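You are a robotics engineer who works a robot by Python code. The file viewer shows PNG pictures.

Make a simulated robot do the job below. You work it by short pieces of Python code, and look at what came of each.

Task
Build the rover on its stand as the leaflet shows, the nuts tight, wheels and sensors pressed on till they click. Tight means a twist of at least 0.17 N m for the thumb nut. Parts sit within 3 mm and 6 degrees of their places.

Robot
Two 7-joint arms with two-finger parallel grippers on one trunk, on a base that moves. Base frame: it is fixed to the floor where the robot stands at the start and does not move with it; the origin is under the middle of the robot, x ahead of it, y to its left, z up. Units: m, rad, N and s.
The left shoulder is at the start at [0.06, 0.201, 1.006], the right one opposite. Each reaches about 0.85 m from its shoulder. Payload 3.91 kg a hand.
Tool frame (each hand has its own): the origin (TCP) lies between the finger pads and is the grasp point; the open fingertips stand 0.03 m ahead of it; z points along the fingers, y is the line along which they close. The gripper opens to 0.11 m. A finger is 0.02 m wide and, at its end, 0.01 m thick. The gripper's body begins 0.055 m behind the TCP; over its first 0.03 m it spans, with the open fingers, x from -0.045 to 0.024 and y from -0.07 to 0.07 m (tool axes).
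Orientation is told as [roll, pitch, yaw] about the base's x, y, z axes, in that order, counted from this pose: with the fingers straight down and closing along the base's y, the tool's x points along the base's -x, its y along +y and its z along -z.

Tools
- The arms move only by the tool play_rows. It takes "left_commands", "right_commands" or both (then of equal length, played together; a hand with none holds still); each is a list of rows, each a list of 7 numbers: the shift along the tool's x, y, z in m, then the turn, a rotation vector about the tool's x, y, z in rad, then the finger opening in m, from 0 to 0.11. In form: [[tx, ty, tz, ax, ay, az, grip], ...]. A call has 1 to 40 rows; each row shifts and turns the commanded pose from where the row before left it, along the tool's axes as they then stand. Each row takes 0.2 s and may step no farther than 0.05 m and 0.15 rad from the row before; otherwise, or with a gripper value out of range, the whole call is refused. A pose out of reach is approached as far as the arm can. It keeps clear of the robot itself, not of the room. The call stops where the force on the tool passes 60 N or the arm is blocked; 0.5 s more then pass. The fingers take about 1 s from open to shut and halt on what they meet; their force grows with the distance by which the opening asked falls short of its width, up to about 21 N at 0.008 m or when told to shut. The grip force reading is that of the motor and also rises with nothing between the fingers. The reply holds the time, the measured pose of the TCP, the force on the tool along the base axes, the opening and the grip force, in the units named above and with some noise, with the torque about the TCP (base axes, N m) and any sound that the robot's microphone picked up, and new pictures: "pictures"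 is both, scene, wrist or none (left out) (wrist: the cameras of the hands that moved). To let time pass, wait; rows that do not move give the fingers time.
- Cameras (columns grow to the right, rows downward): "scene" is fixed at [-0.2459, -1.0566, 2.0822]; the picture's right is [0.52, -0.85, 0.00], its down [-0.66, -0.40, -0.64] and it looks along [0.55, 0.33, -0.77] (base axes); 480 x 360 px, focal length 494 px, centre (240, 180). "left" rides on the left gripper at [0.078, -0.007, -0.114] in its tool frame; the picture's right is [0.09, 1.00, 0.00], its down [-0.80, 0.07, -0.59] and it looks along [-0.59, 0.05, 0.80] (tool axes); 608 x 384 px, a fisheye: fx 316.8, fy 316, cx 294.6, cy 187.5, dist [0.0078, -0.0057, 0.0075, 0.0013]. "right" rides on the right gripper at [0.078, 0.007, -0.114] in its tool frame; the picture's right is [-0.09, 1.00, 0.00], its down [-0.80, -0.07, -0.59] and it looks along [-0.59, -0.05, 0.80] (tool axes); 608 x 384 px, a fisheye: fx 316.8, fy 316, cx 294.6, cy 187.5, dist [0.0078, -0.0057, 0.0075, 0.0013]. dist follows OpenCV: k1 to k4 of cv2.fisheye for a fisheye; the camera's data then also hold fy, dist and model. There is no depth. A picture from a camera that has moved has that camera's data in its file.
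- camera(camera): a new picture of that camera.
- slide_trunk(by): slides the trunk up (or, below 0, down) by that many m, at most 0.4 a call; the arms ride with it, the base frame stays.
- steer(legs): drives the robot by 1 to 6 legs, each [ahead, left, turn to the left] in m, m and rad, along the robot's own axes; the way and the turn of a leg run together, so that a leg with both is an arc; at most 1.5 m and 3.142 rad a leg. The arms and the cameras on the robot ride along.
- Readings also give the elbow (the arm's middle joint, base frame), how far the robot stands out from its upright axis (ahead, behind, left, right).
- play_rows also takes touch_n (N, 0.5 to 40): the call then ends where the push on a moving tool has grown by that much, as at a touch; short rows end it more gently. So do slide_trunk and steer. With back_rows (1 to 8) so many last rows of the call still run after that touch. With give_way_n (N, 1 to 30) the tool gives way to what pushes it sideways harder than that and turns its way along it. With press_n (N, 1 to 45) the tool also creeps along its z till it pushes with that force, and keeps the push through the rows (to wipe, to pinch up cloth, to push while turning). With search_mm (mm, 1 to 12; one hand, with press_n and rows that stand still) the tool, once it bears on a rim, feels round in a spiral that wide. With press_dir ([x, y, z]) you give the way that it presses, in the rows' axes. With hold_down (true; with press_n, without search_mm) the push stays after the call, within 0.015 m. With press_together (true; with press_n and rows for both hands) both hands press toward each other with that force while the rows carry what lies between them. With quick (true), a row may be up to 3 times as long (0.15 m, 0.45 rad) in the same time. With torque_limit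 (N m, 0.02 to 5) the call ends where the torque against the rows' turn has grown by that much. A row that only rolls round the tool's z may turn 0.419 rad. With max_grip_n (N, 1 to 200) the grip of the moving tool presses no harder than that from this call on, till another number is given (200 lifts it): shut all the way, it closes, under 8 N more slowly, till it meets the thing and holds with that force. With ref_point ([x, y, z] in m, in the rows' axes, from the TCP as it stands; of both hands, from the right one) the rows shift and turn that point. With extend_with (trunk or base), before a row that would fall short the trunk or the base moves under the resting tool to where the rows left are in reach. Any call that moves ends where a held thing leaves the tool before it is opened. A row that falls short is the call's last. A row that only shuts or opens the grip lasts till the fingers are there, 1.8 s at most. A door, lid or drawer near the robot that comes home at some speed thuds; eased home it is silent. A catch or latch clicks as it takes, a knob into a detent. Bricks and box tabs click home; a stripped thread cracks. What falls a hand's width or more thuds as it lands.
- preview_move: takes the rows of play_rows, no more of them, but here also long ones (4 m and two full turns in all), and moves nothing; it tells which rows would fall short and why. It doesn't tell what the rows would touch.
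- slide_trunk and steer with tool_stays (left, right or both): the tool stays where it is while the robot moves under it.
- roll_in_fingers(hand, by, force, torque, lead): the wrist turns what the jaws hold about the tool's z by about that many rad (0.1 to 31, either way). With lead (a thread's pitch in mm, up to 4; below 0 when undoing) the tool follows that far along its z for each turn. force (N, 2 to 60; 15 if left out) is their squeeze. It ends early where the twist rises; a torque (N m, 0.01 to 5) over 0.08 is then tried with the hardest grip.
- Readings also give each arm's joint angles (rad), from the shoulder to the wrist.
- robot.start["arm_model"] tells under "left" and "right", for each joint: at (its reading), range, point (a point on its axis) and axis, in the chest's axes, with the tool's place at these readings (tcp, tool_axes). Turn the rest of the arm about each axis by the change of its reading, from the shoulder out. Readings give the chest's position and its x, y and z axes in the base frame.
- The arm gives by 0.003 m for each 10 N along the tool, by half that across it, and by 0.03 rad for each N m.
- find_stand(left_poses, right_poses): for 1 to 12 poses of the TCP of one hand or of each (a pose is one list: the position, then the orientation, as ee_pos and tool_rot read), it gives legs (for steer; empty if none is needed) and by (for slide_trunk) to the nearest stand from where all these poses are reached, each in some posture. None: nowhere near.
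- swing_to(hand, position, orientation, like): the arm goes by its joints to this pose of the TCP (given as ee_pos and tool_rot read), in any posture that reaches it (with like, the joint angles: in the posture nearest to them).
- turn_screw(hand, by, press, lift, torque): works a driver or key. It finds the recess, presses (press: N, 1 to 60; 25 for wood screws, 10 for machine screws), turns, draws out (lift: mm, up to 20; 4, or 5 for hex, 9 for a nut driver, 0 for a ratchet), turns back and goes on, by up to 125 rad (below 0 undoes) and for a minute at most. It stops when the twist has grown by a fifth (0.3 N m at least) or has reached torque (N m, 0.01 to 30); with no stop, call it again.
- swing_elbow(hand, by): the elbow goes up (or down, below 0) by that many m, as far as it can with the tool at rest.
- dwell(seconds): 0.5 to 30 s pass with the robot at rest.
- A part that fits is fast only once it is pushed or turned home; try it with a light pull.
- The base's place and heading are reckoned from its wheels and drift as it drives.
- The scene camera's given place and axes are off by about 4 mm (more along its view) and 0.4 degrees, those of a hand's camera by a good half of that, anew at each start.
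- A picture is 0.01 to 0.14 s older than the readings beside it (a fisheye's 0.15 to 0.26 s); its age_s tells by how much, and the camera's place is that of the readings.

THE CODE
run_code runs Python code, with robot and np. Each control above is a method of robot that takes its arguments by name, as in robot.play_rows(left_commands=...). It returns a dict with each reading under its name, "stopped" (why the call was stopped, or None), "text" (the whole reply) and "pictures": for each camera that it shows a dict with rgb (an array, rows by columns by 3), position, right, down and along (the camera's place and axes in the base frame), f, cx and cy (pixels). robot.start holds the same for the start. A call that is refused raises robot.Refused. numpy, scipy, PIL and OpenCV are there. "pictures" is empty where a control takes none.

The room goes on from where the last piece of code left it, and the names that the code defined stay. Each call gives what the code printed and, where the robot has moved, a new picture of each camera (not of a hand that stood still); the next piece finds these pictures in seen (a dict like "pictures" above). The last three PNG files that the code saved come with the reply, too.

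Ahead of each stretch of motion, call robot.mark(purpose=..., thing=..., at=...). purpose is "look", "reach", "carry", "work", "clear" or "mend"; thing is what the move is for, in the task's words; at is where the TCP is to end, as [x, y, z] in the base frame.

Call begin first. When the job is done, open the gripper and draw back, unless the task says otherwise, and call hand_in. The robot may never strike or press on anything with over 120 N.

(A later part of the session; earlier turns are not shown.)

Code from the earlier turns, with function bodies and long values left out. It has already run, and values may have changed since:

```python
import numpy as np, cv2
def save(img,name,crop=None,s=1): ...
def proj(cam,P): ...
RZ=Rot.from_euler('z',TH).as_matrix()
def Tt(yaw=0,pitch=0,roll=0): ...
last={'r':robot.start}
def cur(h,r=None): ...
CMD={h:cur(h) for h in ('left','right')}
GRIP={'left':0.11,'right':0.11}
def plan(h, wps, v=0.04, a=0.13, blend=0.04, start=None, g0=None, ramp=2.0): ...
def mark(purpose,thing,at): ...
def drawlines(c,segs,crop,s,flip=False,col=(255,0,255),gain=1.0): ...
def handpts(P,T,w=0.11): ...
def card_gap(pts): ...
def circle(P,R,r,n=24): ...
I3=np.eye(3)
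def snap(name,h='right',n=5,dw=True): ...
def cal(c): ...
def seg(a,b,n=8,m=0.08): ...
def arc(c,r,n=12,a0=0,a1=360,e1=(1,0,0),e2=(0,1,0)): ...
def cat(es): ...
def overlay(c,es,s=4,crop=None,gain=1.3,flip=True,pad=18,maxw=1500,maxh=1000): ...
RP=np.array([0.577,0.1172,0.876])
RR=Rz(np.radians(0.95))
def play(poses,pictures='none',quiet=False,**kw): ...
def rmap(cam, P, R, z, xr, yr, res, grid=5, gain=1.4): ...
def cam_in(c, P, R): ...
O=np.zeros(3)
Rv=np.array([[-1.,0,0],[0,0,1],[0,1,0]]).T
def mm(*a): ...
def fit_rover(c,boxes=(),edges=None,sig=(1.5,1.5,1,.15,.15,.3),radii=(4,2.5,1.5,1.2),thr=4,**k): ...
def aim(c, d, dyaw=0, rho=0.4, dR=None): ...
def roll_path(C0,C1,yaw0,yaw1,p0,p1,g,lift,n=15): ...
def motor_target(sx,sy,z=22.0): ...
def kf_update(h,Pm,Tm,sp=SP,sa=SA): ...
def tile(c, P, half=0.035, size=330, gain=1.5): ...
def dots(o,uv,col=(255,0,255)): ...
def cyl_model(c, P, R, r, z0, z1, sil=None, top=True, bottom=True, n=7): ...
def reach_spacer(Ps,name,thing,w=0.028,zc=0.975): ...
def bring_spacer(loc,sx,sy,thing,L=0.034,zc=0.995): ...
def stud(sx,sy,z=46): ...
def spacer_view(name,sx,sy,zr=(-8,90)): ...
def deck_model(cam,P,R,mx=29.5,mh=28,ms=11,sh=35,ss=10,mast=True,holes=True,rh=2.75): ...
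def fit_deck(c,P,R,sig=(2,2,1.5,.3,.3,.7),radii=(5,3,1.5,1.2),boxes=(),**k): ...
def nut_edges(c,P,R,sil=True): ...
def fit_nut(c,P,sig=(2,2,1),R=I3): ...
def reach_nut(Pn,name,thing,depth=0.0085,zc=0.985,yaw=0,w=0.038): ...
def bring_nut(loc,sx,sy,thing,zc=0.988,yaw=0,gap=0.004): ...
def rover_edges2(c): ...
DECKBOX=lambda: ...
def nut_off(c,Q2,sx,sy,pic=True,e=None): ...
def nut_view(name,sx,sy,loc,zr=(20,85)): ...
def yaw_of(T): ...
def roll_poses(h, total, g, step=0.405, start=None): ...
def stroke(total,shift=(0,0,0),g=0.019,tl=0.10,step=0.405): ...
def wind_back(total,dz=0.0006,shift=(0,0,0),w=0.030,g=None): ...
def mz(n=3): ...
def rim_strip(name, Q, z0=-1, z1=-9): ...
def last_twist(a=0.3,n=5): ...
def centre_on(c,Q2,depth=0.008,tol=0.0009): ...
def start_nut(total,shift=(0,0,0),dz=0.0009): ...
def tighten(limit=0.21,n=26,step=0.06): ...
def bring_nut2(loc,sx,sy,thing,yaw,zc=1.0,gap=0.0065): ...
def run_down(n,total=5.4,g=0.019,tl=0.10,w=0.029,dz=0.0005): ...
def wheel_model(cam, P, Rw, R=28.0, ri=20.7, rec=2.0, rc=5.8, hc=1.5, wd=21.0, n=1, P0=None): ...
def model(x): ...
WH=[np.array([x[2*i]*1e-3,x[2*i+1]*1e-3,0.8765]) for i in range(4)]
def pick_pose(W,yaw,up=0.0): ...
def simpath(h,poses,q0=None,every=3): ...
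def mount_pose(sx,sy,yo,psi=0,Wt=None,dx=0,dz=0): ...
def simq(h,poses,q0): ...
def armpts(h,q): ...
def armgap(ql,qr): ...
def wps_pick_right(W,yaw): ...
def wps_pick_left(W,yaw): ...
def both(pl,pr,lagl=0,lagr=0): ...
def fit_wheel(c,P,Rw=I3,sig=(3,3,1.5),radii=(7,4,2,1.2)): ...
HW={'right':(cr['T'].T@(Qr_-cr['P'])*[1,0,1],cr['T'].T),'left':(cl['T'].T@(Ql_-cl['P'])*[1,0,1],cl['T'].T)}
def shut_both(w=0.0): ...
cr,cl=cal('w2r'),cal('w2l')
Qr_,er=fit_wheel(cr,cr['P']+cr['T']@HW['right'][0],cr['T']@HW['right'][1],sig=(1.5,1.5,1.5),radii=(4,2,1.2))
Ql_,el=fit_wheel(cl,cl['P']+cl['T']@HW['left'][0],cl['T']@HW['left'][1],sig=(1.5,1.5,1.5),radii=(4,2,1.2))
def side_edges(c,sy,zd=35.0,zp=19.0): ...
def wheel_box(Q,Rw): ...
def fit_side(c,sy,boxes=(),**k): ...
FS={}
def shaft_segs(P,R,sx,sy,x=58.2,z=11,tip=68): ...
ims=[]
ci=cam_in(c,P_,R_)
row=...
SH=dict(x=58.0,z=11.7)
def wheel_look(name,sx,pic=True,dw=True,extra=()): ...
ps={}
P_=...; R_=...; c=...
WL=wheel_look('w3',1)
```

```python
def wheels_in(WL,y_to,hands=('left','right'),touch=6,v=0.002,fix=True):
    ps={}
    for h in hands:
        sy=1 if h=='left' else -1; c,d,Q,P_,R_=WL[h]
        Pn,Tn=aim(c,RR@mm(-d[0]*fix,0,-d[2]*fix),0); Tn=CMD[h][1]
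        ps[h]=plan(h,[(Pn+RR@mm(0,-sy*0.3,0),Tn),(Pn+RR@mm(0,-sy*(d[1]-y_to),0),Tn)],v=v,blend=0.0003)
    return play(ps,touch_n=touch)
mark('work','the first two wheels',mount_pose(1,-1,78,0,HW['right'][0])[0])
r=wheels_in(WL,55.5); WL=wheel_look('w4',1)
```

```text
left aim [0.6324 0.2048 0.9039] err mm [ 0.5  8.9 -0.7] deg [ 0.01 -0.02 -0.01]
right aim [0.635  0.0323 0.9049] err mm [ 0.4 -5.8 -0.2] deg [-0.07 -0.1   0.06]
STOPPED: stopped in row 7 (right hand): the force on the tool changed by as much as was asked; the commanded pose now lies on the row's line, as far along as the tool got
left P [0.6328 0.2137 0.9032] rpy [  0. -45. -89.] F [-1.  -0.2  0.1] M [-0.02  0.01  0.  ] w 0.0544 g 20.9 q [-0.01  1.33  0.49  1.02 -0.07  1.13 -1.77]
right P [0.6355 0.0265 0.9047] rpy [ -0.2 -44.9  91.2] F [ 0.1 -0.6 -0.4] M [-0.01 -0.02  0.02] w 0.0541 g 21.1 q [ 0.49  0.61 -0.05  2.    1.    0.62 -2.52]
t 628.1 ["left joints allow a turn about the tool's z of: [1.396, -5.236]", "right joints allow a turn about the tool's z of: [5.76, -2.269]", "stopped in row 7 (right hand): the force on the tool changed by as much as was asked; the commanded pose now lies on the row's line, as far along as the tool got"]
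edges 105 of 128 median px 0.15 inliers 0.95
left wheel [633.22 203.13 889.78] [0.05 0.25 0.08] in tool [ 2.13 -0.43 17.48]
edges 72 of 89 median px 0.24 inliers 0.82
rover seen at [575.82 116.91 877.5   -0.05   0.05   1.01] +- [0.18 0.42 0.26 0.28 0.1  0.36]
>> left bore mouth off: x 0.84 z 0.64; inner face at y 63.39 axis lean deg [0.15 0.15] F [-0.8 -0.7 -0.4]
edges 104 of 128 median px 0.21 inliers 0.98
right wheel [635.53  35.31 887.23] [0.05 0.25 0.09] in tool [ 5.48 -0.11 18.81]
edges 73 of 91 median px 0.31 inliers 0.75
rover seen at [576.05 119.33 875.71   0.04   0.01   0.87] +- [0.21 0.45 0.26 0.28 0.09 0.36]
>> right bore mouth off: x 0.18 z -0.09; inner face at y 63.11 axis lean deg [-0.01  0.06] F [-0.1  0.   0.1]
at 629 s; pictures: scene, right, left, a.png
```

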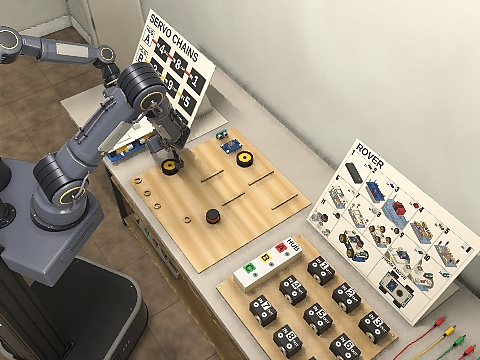

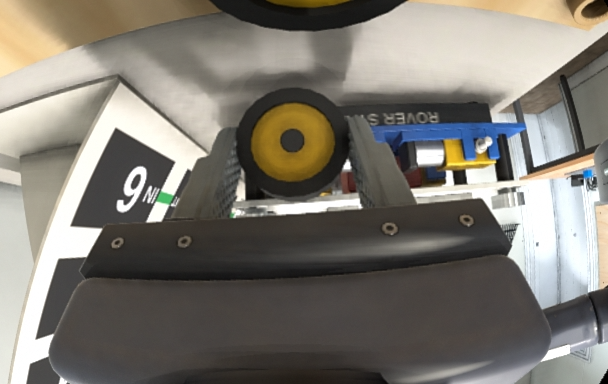

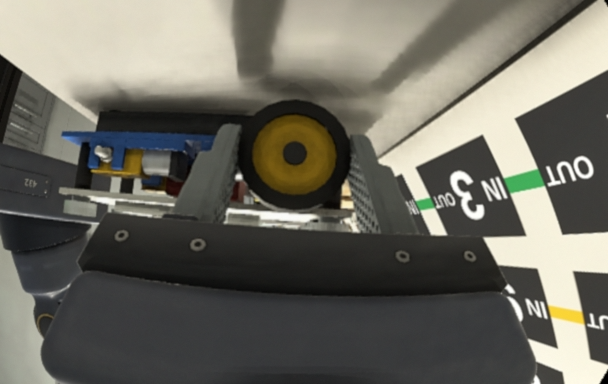

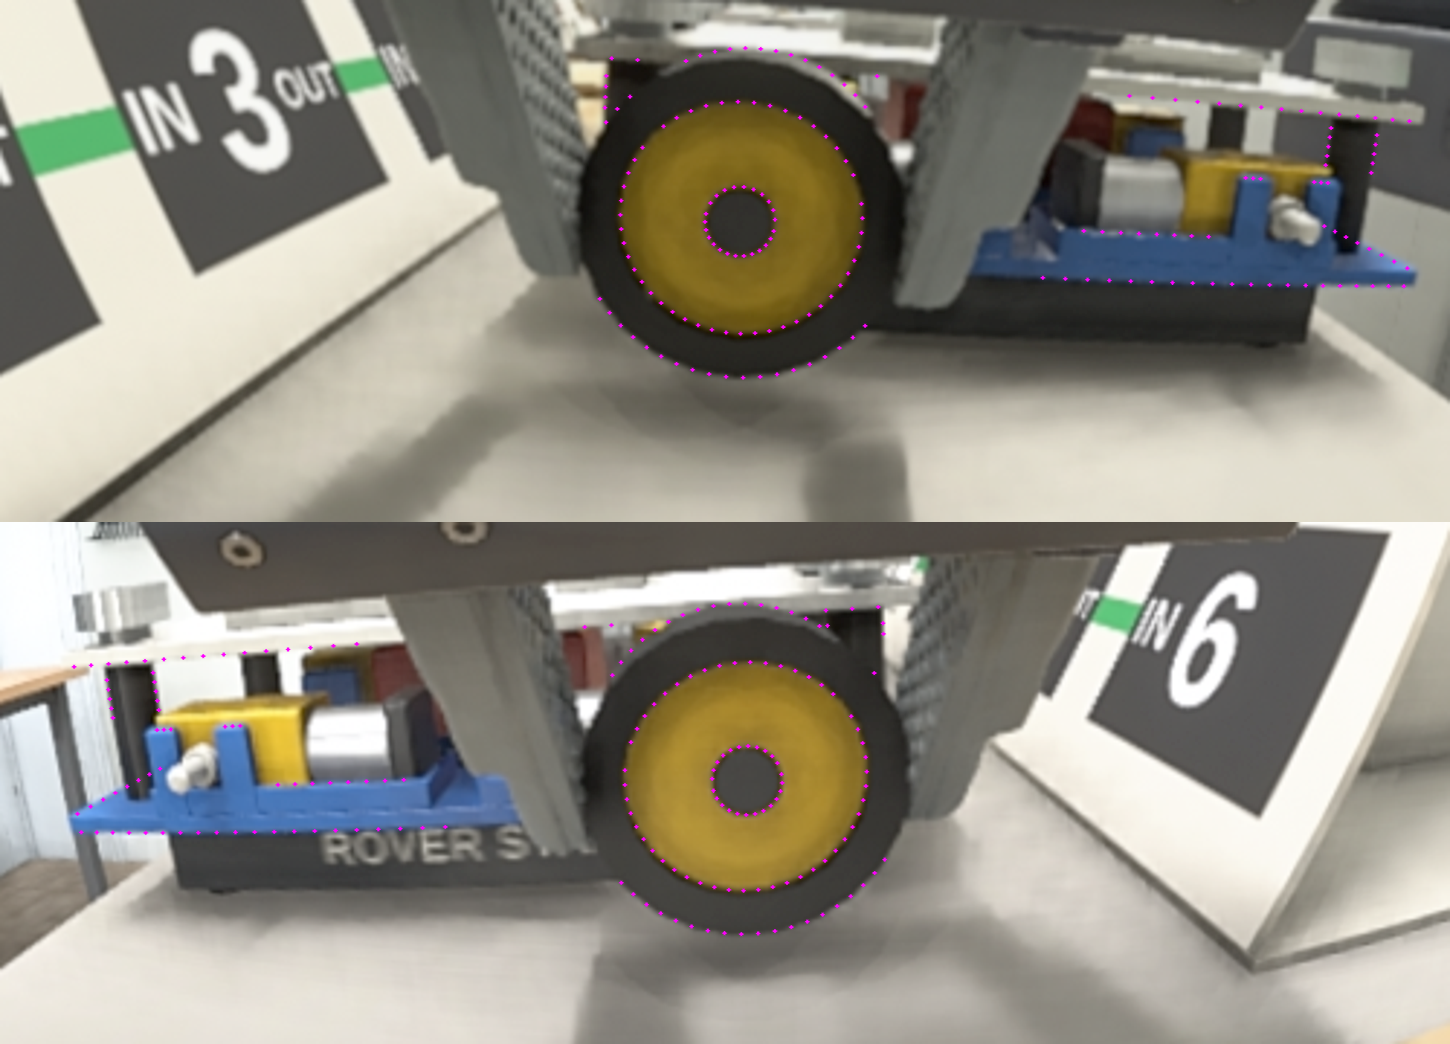

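```python
r=wheels_in(WL,52.5,touch=16,v=0.0015); WL=wheel_look('w5',1)
```

```text
left aim [0.6323 0.203  0.9031] err mm [-0.4  1.8  0.2] deg [ 0.01 -0.06  0.03]
right aim [0.635  0.0368 0.9047] err mm [ 0.3 -3.6  0.8] deg [-0.19 -0.02  0.03]
left P [0.6319 0.2048 0.9033] rpy [  0.1 -45.  -89. ] F [-1.1  6.7  4.9] M [-0.07  0.03 -0.13] w 0.0544 g 20.4 q [-0.02  1.33  0.49  1.03 -0.07  1.11 -1.76]
right P [0.6353 0.0332 0.9055] rpy [ -0.1 -44.8  91. ] F [-0.4 -7.3  5. ] M [0.02 0.02 0.04] w 0.0541 g 21.4 q [ 0.48  0.62 -0.04  2.    1.02  0.61 -2.51]
t 630.9 ["left joints allow a turn about the tool's z of: [1.571, -5.236]", "right joints allow a turn about the tool's z of: [5.585, -2.269]", 'heard: snap, snap']
edges 101 of 128 median px 0.14 inliers 0.98
left wheel [631.82 194.35 889.36] [0.05 0.25 0.09] in tool [ 2.09 -0.43 17.59]
edges 72 of 93 median px 0.25 inliers 0.86
rover seen at [574.67 115.35 877.36  -0.11  -0.05   1.03] +- [0.29 0.48 0.27 0.28 0.09 0.36]
>> left bore mouth off: x 0.51 z 0.33; inner face at y 56.13 axis lean deg [0.19 0.18] F [-1.3  6.3  4.4]
edges 103 of 128 median px 0.21 inliers 0.98
right wheel [635.21  42.23 888.27] [0.05 0.25 0.09] in tool [ 5.51 -0.1  18.73]
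edges 70 of 92 median px 0.26 inliers 0.86
rover seen at [576.   119.36 876.26   0.07   0.11   0.93] +- [0.29 0.48 0.28 0.29 0.09 0.35]
>> right bore mouth off: x -0.03 z 0.50; inner face at y 56.27 axis lean deg [ 0.1  -0.07] F [-0.  -6.7  4.3]
at 631 s; pictures: scene, right, left, a.png
```

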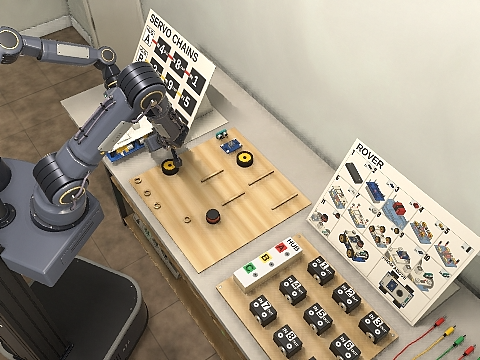

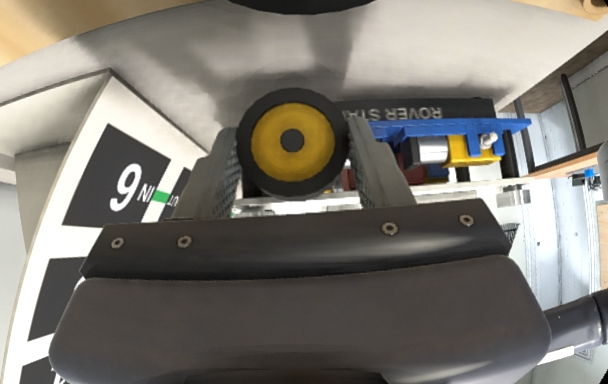

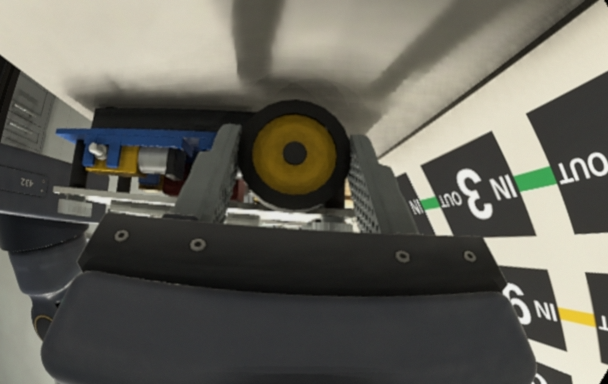

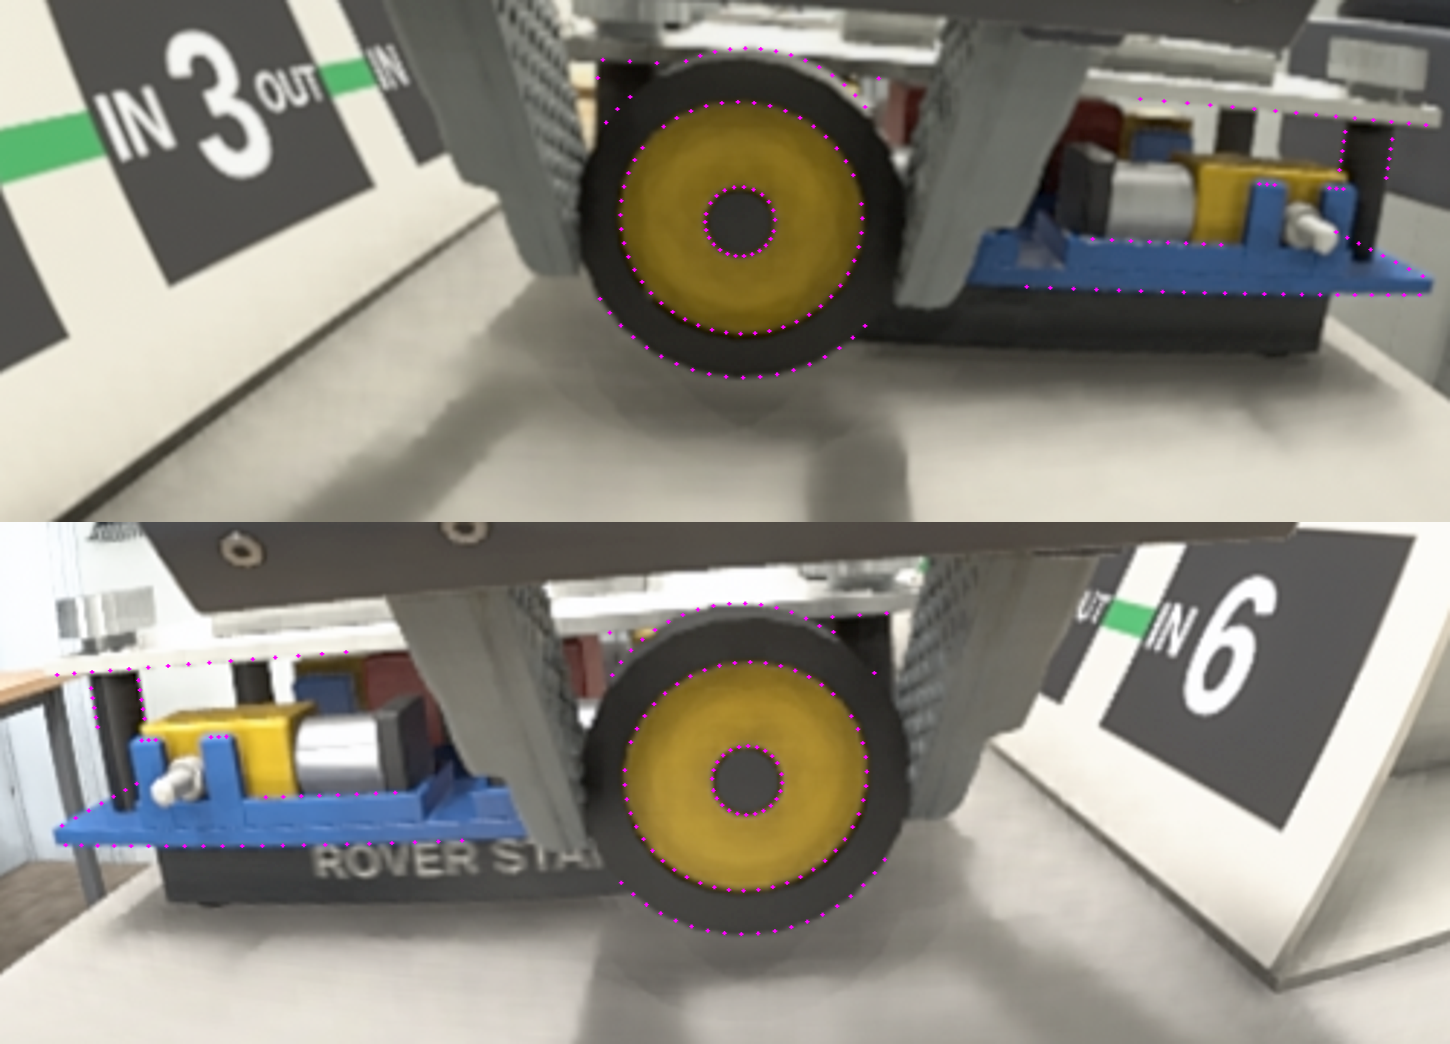

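```python
def pull_both(pull=4.0):
    ps={}
    for h,sy in (('left',1),('right',-1)):
        P,T=CMD[h]; F=RZ.T@np.array(last['r'][h+'_mean force']); Fw=-RR@np.array([0,sy*pull,0.])
        C=T@np.diag([0.15,0.15,0.3])@T.T*1e-3; D=C@(F-Fw); ps[h]=[(P+D*s,T,GRIP[h]) for s in (0.3,0.7,1,1,1,1)]
    r=play(ps,quiet=True)
    for h in ('left','right'): print(h,'pull force on the tool',(RZ.T@np.array(r[h+'_mean force'])).round(1),cur(h)[0])
    print([l for l in r['text'].split('\n') if 'heard' in l]); return r
r=pull_both(4.5); WL=wheel_look('w6',1,dw=False)
```

```text
left pull force on the tool [ 0.7  2.3 -0.7] [0.6321 0.2048 0.9029]
right pull force on the tool [ 0.2 -0.6 -0.6] [0.6351 0.0328 0.9056]
[]
edges 102 of 128 median px 0.16 inliers 0.99
left wheel [632.18 194.09 889.1 ] [0.05 0.25 0.09] in tool [ 2.1  -0.41 17.58]
edges 71 of 92 median px 0.25 inliers 0.86
rover seen at [574.68 114.05 876.67  -0.14  -0.06   1.06] +- [0.43 0.61 0.28 0.27 0.09 0.35]
>> left bore mouth off: x 0.92 z 0.70; inner face at y 57.13 axis lean deg [0.17 0.43] F [ 0.7  2.3 -0.7]
edges 104 of 128 median px 0.21 inliers 1.0
right wheel [635.05  41.87 888.34] [0.05 0.25 0.09] in tool [ 5.5  -0.1  18.75]
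edges 71 of 93 median px 0.31 inliers 0.87
rover seen at [576.11 119.06 876.29   0.03   0.14   0.84] +- [0.29 0.49 0.27 0.28 0.09 0.35]
>> right bore mouth off: x -0.24 z 0.52; inner face at y 56.25 axis lean deg [-0.01 -0.04] F [ 0.2 -0.6 -0.6]
at 633 s; pictures: scene, a.png
```

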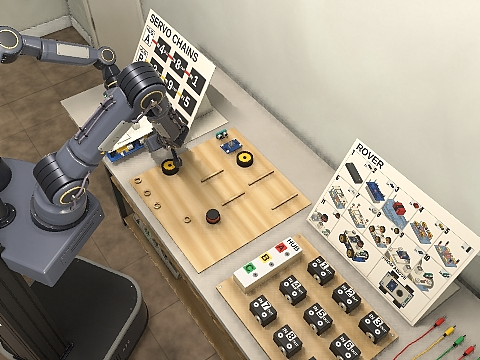

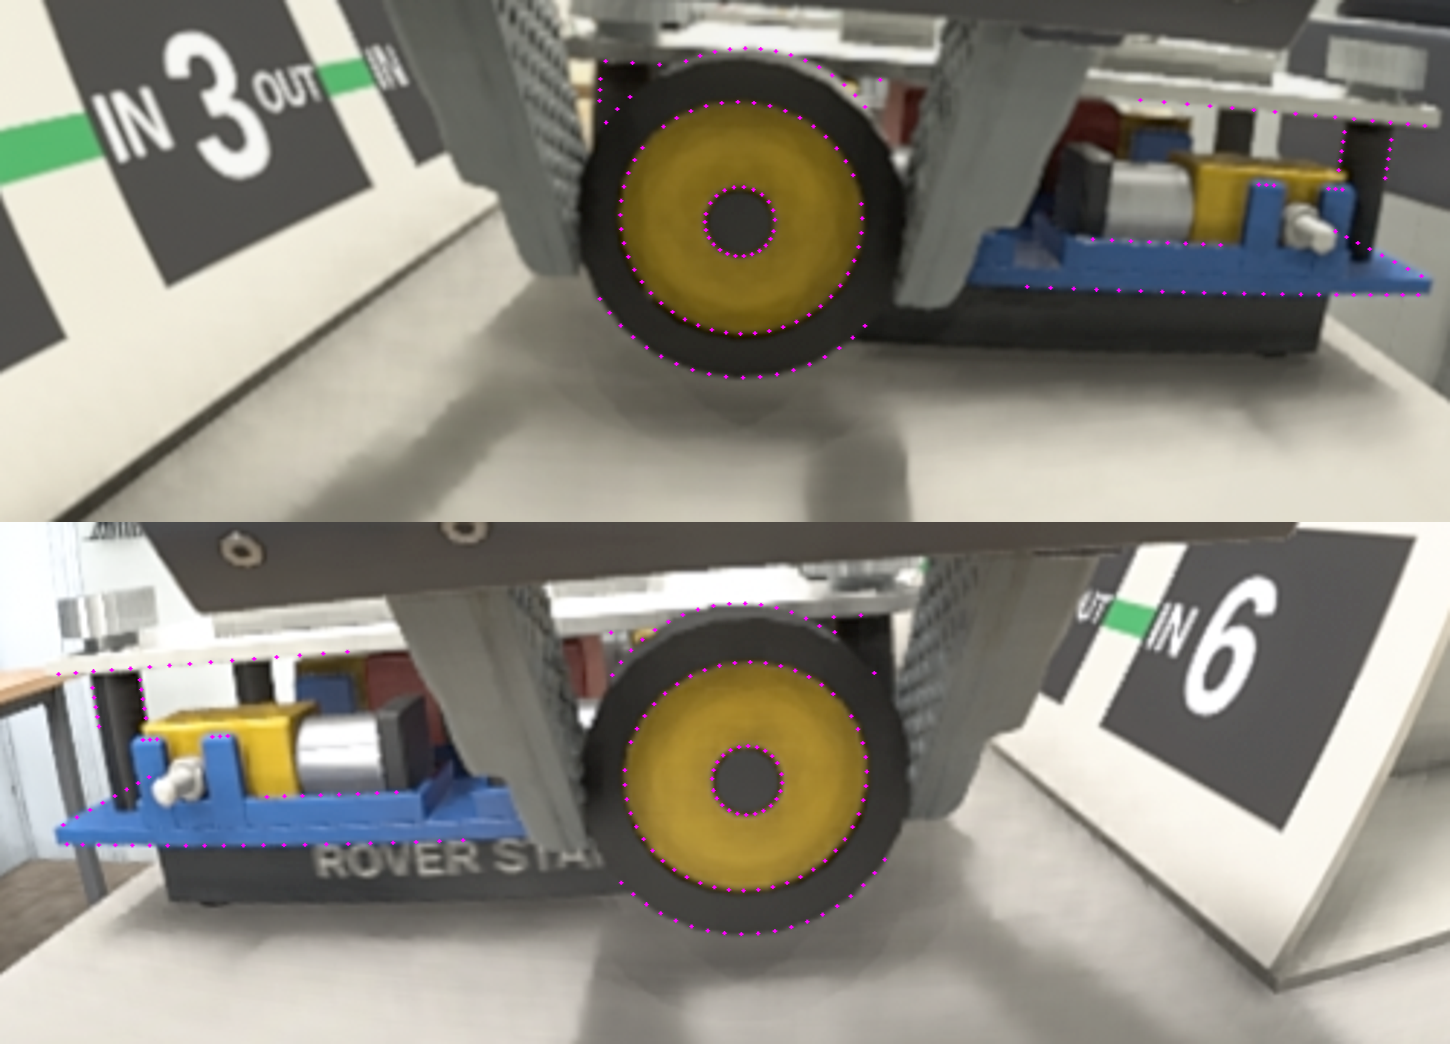

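```python
def pull_by(dl,dr,dz=0.2):
    ps={}
    for h,sy,dd in (('left',1,dl),('right',-1,dr)):
        P,T=CMD[h]; D=RR@mm(0,sy*dd,dz); ps[h]=[(P+D*s,T,GRIP[h]) for s in (0.3,0.7,1,1,1,1)]
    r=play(ps,quiet=True)
    for h in ('left','right'): print(h,'force on the tool',(RZ.T@np.array(r[h+'_mean force'])).round(1),cur(h)[0])
    print([l for l in r['text'].split('\n') if 'heard' in l]); return r
r=pull_by(2.3,1.9); WL=wheel_look('w7',1,dw=False,pic=False)
```

```text
left force on the tool [-0.1 -2.9 -0.9] [0.6319 0.2072 0.904 ]
right force on the tool [ 1.7  2.2 -0.9] [0.6348 0.0308 0.9066]
[]
edges 102 of 128 median px 0.14 inliers 0.97
left wheel [632.11 196.12 889.9 ] [0.05 0.25 0.08] in tool [ 2.09 -0.42 17.58]
edges 71 of 91 median px 0.25 inliers 0.86
rover seen at [575.03 115.73 876.6   -0.08  -0.04   1.01] +- [0.42 0.6  0.28 0.27 0.1  0.35]
>> left bore mouth off: x 0.45 z 1.57; inner face at y 57.55 axis lean deg [0.12 0.27] F [-0.1 -2.9 -0.9]
edges 105 of 128 median px 0.22 inliers 0.99
right wheel [634.77  40.32 889.28] [0.05 0.25 0.08] in tool [ 5.49 -0.12 18.77]
edges 70 of 92 median px 0.3 inliers 0.84
rover seen at [576.1  118.47 876.81  -0.06   0.06   0.8 ] +- [0.51 0.65 0.31 0.29 0.1  0.35]
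>> right bore mouth off: x -0.37 z 0.83; inner face at y 57.17 axis lean deg [0.18 0.21] F [ 1.7  2.2 -0.9]
at 634 s; pictures: scene
```

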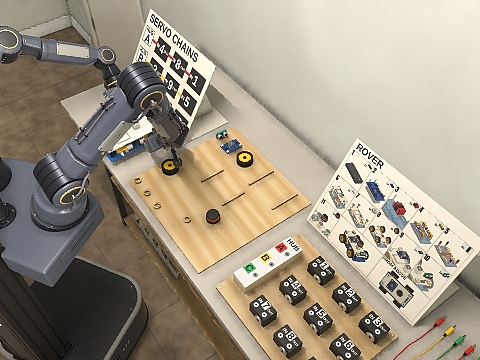

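```python
def release_wheels(thing,inw=1.5,dz=-0.7):
    ps={}
    for h,sy in (('left',1),('right',-1)):
        P,T=CMD[h]; D=RR@mm(0,-sy*inw,dz); ps[h]=[(P+D*0.5,T,GRIP[h]),(P+D,T,GRIP[h]),(P+D,T,0.07)]
    P,T=CMD['right']; mark('clear',thing,P-0.06*T[:,2]); return play(ps,quiet=True)
release_wheels('the first two wheels')
P,T=CMD['right']; Pk,Tk=pick_pose(WH[3],-108,0.0008)
pr=plan('right',[(P-0.05*T[:,2]+[0,0,0.02],T),([0.72,-0.14,1.0],Tt(-10,0)),(Pk+[0,0,0.07],Tk,0.072),(Pk,Tk)],v=0.034,a=0.14,blend=0.03)
P,T=CMD['left']; Pk,Tk=pick_pose(WH[0],165,0.0008)
pl=plan('left',[(P-0.05*T[:,2]+[0,0,0.035],T),([0.61,0.13,1.03],Tt(-130,-10)),(Pk+[0,0,0.075],Tk,0.072),(Pk,Tk)],v=0.034,blend=0.03)
pl=pl[:]; ps,g,txt=both(pl,pr,lagl=9)
print('card',min(card_gap(handpts(P,T,0.07)) for P,T,_ in pl).round(3),min(card_gap(handpts(P,T,0.07)) for P,T,_ in pr).round(3))
def rover_gap(P,T,w):
    # least distance from the hand (fingers, body, camera) to the rover with its wheels and mast
    g=np.linspace(0,1,5)
    pts=[(x,s*(w/2+y),z) for x in (-.01,.01) for s in (1,-1) for y in (0,.012) for z in (0.031,0,-0.03)]+[(x,y,z) for x in (-.045,.024) for y in np.linspace(-.07,.07,7) for z in (-.055,-.085)]+[(0.1,y,z) for y in (-.03,.03) for z in (-.1,-.14)]
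    q=(P+np.array(pts)@T.T-RP)@RR*1e3; out=[]
    for lo,hi in (((-100,-55,-25),(100,55,53)),((18,-12,38),(42,12,72)),((30,-79,-17),(86,79,40)),((-62,-66,8),(-54,66,15))):
        out.append(np.linalg.norm(np.maximum(0,np.maximum(np.array(lo)-q,q-np.array(hi))),axis=1).min())
    return min(out)
print([round(rover_gap(P,T,0.07)) for P,T,_ in pl]); print([round(rover_gap(P,T,0.07)) for P,T,_ in pr][:12])
```

```text
rows 33 least gap 0.034 at 29 margins 0.62 0.52 end q [-0.9   1.31  0.18  1.56 -2.12  0.49 -1.08] [ 0.56  1.   -0.75  1.13  1.27  1.33  0.86]
every row is in reach
card 0.053 0.052
[6, 7, 29, 39, 36, 40, 46, 46, 49, 50, 43, 36, 29, 23, 23, 26, 23, 29, 30, 41, 46, 36, 30, 30]
[5, 6, 29, 41, 48, 54, 60, 67, 74, 82, 92, 103]
at 635 s; pictures: scene, right, left
```

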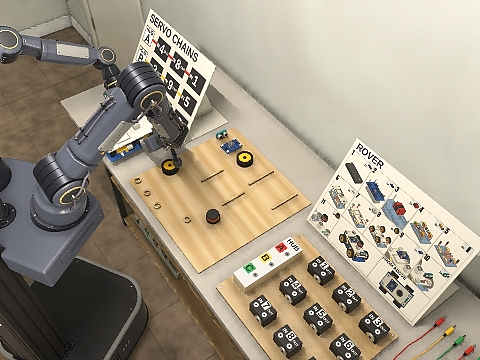

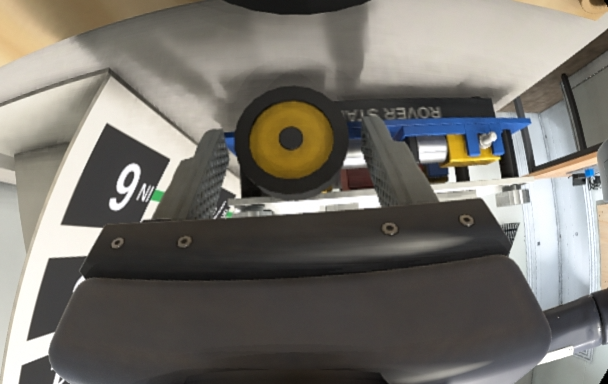

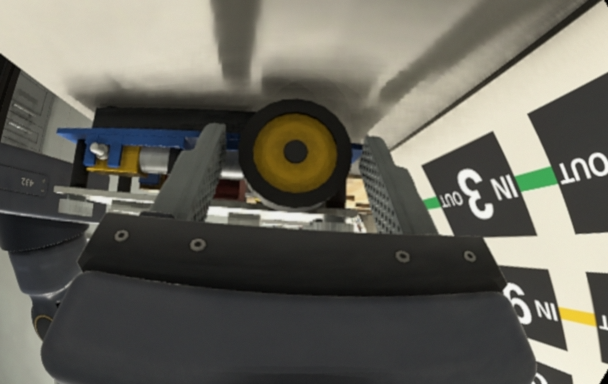

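```python
P,T=CMD['left']; Pk,Tk=pick_pose(WH[0],165,0.0008)
pl=plan('left',[(P-0.05*T[:,2]+[0,0,0.04],T),([0.61,0.12,1.048],Tt(-133,-8)),(Pk+[0,0,0.078],Tk,0.072),(Pk,Tk)],v=0.034,blend=0.03)
ps,g,txt=both(pl,pr,lagl=7); print([round(rover_gap(P,T,0.07)) for P,T,_ in pl])
if g>0.025 and 'every row' in txt:
    mark('reach','the last two wheels',pr[-1][0]); play(ps)
    snap('w8r'); snap('w8l','left',dw=False); cr,cl=cal('w8r'),cal('w8l')
    Qr_,er=fit_wheel(cr,WH[3]); Ql_,el=fit_wheel(cl,WH[0])
    save(np.hstack([overlay(cl,[el],3,crop=(170,30,420,250)),overlay(cr,[er],3,crop=(170,30,420,250))]),'a.png')
```

```text
rows 32 least gap 0.034 at 26 margins 0.6 0.52 end q [-0.89  1.31  0.19  1.56 -2.12  0.5  -1.09] [ 0.56  1.   -0.75  1.13  1.27  1.33  0.86]
every row is in reach
[6, 7, 30, 44, 43, 48, 54, 57, 61, 64, 61, 54, 46, 37, 35, 38, 32, 36, 37, 44, 47, 36, 30, 30]
left aim [ 0.6104 -0.0601  0.8877] err mm [-0.5  0.3  0.6] deg [-0.43 -0.04  0.06]
right aim [ 0.8385 -0.1952  0.8877] err mm [0.5 0.6 0.1] deg [0.28 0.21 0.11]
left P [ 0.6098 -0.0599  0.8883] rpy [  0.6  45.1 165.5] F [0.1 0.7 0.1] M [0.03 0.   0.04] w 0.0711 g 0.1 q [-0.98  1.29  0.07  1.58 -2.16  0.42 -0.94]
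right P [ 0.8391 -0.1946  0.8878] rpy [  -0.4   45.2 -108.2] F [-0.2  0.   0.7] M [0. 0. 0.] w 0.0712 g 0.0 q [ 0.56  0.99 -0.74  1.14  1.26  1.32  0.87]
t 641.9 ["left joints allow a turn about the tool's z of: [3.142, -5.061]", "right joints allow a turn about the tool's z of: [2.094, -4.014]"]
edges 124 of 128 median px 0.13 inliers 1.0
right wheel [ 843.18 -179.43  876.41] [0.04 0.07 0.2 ] in tool [ 3.32 -1.31 18.87]
edges 123 of 128 median px 0.13 inliers 0.99
left wheel [624.45 -63.7  876.29] [0.07 0.05 0.21] in tool [ 1.86 -0.26 18.85]
at 642 s; pictures: scene, right, left, a.png
```

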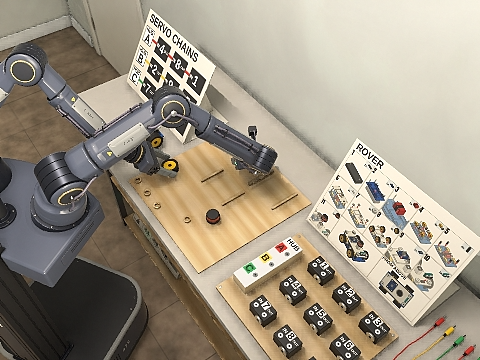

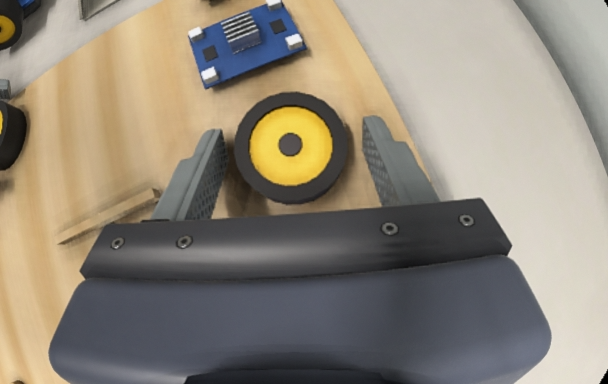

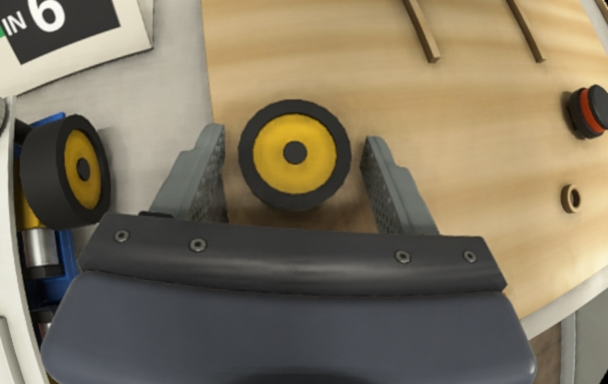

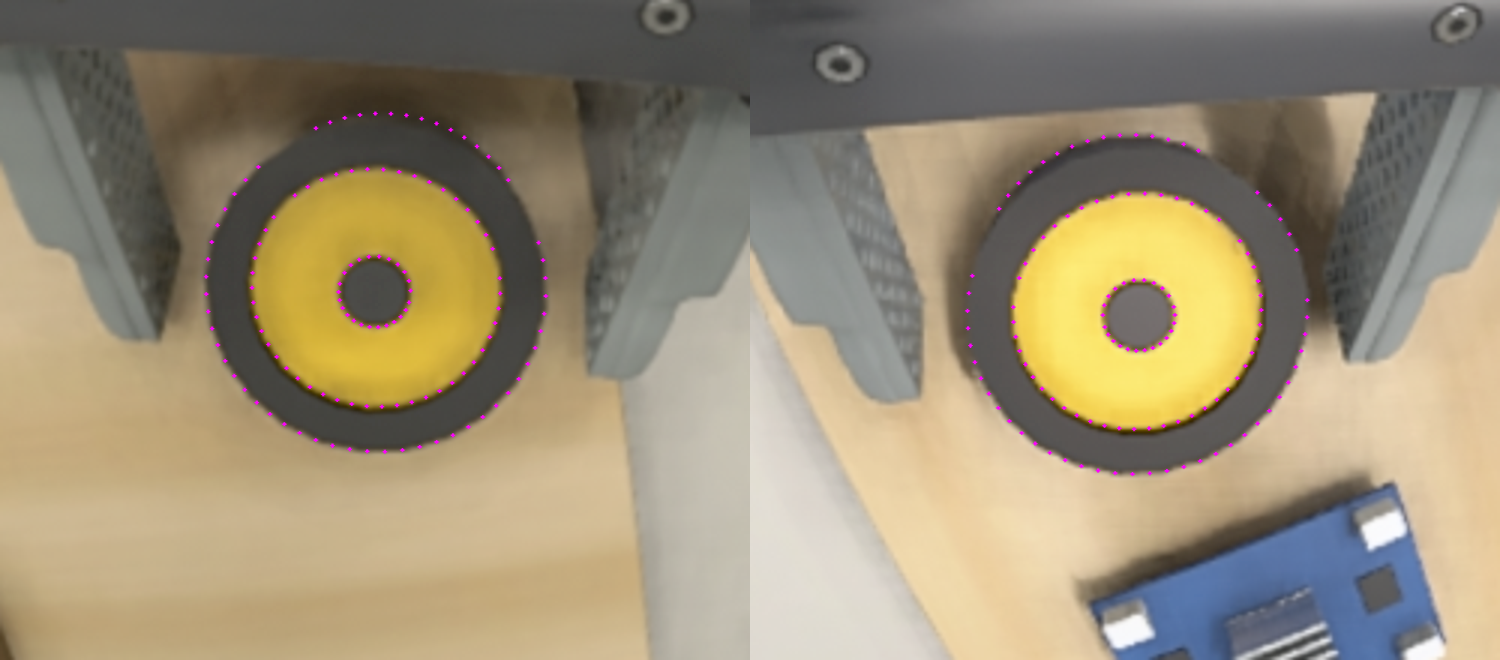

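```python
HW={'right':(cr['T'].T@(Qr_-cr['P'])*[1,0,1],cr['T'].T),'left':(cl['T'].T@(Ql_-cl['P'])*[1,0,1]+[0,-0.0004,0],cl['T'].T)}
r=shut_both()
if all(0.051<r[h+'_width']<0.058 for h in ('left','right')):
    Pk,Tk=CMD['left']; Pl,Tl=mount_pose(-1,1,91.5,0,HW['left'][0],dx=-0.8,dz=2.2)
    pl=plan('left',[(Pk+[0,0,0.09],Tk),([0.565,0.11,1.04],Tt(-140,-3)),(Pl+[0,0.018,0.085],Tl),(Pl+[0,0.008,0.008],Tl),(Pl,Tl)],v=0.034,blend=0.03)
    Pk,Tk=CMD['right']; Pr_,Tr_=mount_pose(-1,-1,90.5,20,HW['right'][0],dx=-0.7,dz=1.0)
    pr=plan('right',[(Pk+[0,0,0.07],Tk),([0.69,-0.13,0.995],Tt(0,0)),(Pr_+[0,-0.03,0.04],Tr_),(Pr_+[0,-0.008,0.006],Tr_),(Pr_,Tr_)],v=0.034,a=0.14,blend=0.03)
    ps,g,txt=both(pl,pr,lagr=3)
    print('card',min(card_gap(handpts(P,T,0.055)) for P,T,_ in pl).round(3),min(card_gap(handpts(P,T,0.055)) for P,T,_ in pr).round(3),'low',handpts(*pr[-1][:2],0.07)[:,2].round(3))
    def wheel_gap(P,T,h):
        Q=P+T@HW[h][0]; Rw=T@HW[h][1]; pts=np.vstack([Q+arc(mm(0,0,z),0.0276,16)[0]@Rw.T for z in (0,-22)]); q=(pts-RP)@RR*1e3
        return min(np.linalg.norm(np.maximum(0,np.maximum(np.array(lo)-q,q-np.array(hi))),axis=1).min() for lo,hi in (((-100,-55,-25),(100,55,53)),((18,-12,38),(42,12,72)),((30,-79,-17),(86,79,40)),((-62,-66,8),(-54,66,15))))
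    print([round(min(rover_gap(P,T,0.055),wheel_gap(P,T,'left'))) for P,T,_ in pl]); print([round(min(rover_gap(P,T,0.055),wheel_gap(P,T,'right'))) for P,T,_ in pr][-14:])
```

```text
widths 0.0543 0.0544 forces [-1.5, 0.5, 2.9] [-0.1, -0.5, -0.3]
rows 34 least gap 0.029 at 3 margins 0.74 0.43 end q [ 0.17  1.08  0.48  1.57 -0.04  0.88 -1.86] [ 0.39  0.6  -0.22  2.2   0.96  0.76 -2.36]
every row is in reach
card 0.092 0.113 low [0.905 0.874 0.892 0.861 0.945 0.975 0.993 1.023 0.899 0.929 0.947 0.977 0.893 0.919 0.91  0.936 0.999 1.079 1.059 1.018]
[30, 36, 49, 60, 51, 47, 42, 39, 37, 40, 37, 38, 42, 44, 45, 41, 36, 32, 28, 27, 28, 29, 14, 18, 14]
[124, 112, 102, 92, 83, 76, 73, 74, 63, 55, 42, 22, 19, 13]
at 644 s; pictures: scene, right, left
```

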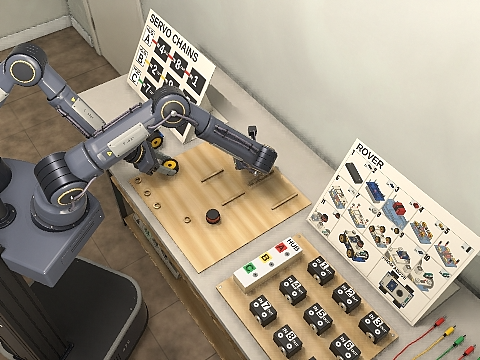

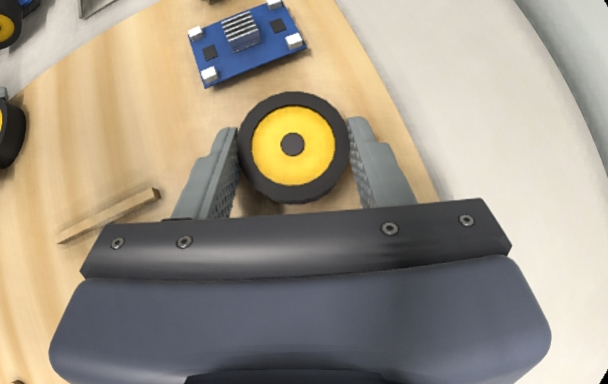

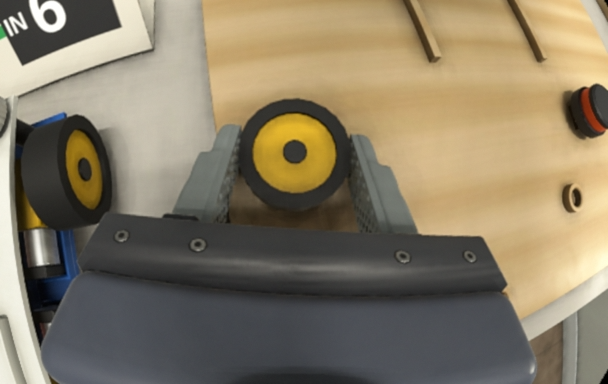

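```python
mark('carry','the last two wheels',mount_pose(-1,-1,78,20,HW['right'][0])[0]); play(ps)
HW={h:(HW[h][0],Tt(0,45).T) for h in HW}
FARW=[(RP+RR@mm(58,s*67,11.7),RR,mm(-28.5,-12,-28.5),mm(28.5,12,28.5)) for s in (1,-1)]
WL=wheel_look('w9',-1,extra=FARW)
```

```text
left aim [0.5167 0.2197 0.9038] err mm [ 1.4  0.7 -0.9] deg [ 0.02 -0.16 -0.23]
right aim [0.5252 0.0148 0.9027] err mm [-0.9 -1.2 -0.1] deg [-0.14  0.26  0.07]
left P [0.5181 0.2204 0.9029] rpy [  0.2 -45.  -89.4] F [ 0.2  0.2 -0.3] M [ 0.01 -0.01  0.03] w 0.0543 g 20.7 q [ 0.12  1.06  0.41  1.57  0.05  0.88 -1.92]
right P [0.5243 0.0136 0.9026] rpy [ 27.5 -41.4  72. ] F [-0.8  0.   0.5] M [ 0.01 -0.03  0.01] w 0.0544 g 20.8 q [ 0.38  0.6  -0.23  2.21  0.96  0.78 -2.36]
t 651.4 ["left joints allow a turn about the tool's z of: [1.745, -5.585]", "right joints allow a turn about the tool's z of: [5.585, -2.618]"]
edges 104 of 128 median px 0.15 inliers 0.99
left wheel [517.91 208.86 888.08] [0.05 0.25 0.09] in tool [ 2.29 -0.46 19.05]
edges 7 of 37 median px 0.43 inliers 1.0
rover seen at [577.01 116.39 876.44   0.01   0.01   0.95] +- [2.   1.87 0.62 0.3  0.3  0.4 ]
>> left bore mouth off: x 0.34 z -0.08; inner face at y 71.63 axis lean deg [ 0.23 -0.01] F [ 0.1  0.5 -0.1]
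edges 108 of 128 median px 0.2 inliers 0.98
right wheel [519.    24.31 887.73] [0.06 0.24 0.08] in tool [ 3.46 -0.05 18.77]
edges 1 of 37 median px 0.0 inliers 1.0
rover seen at [577.   117.2  876.01  -0.    -0.     0.95] +- [2.   1.91 0.76 0.3  0.3  0.4 ]
>> right bore mouth off: x -1.54 z -0.04; inner face at y 70.12 axis lean deg [-0.04 -0.16] F [ 0.1 -0.4 -0.8]
at 652 s; pictures: scene, right, left, a.png
```

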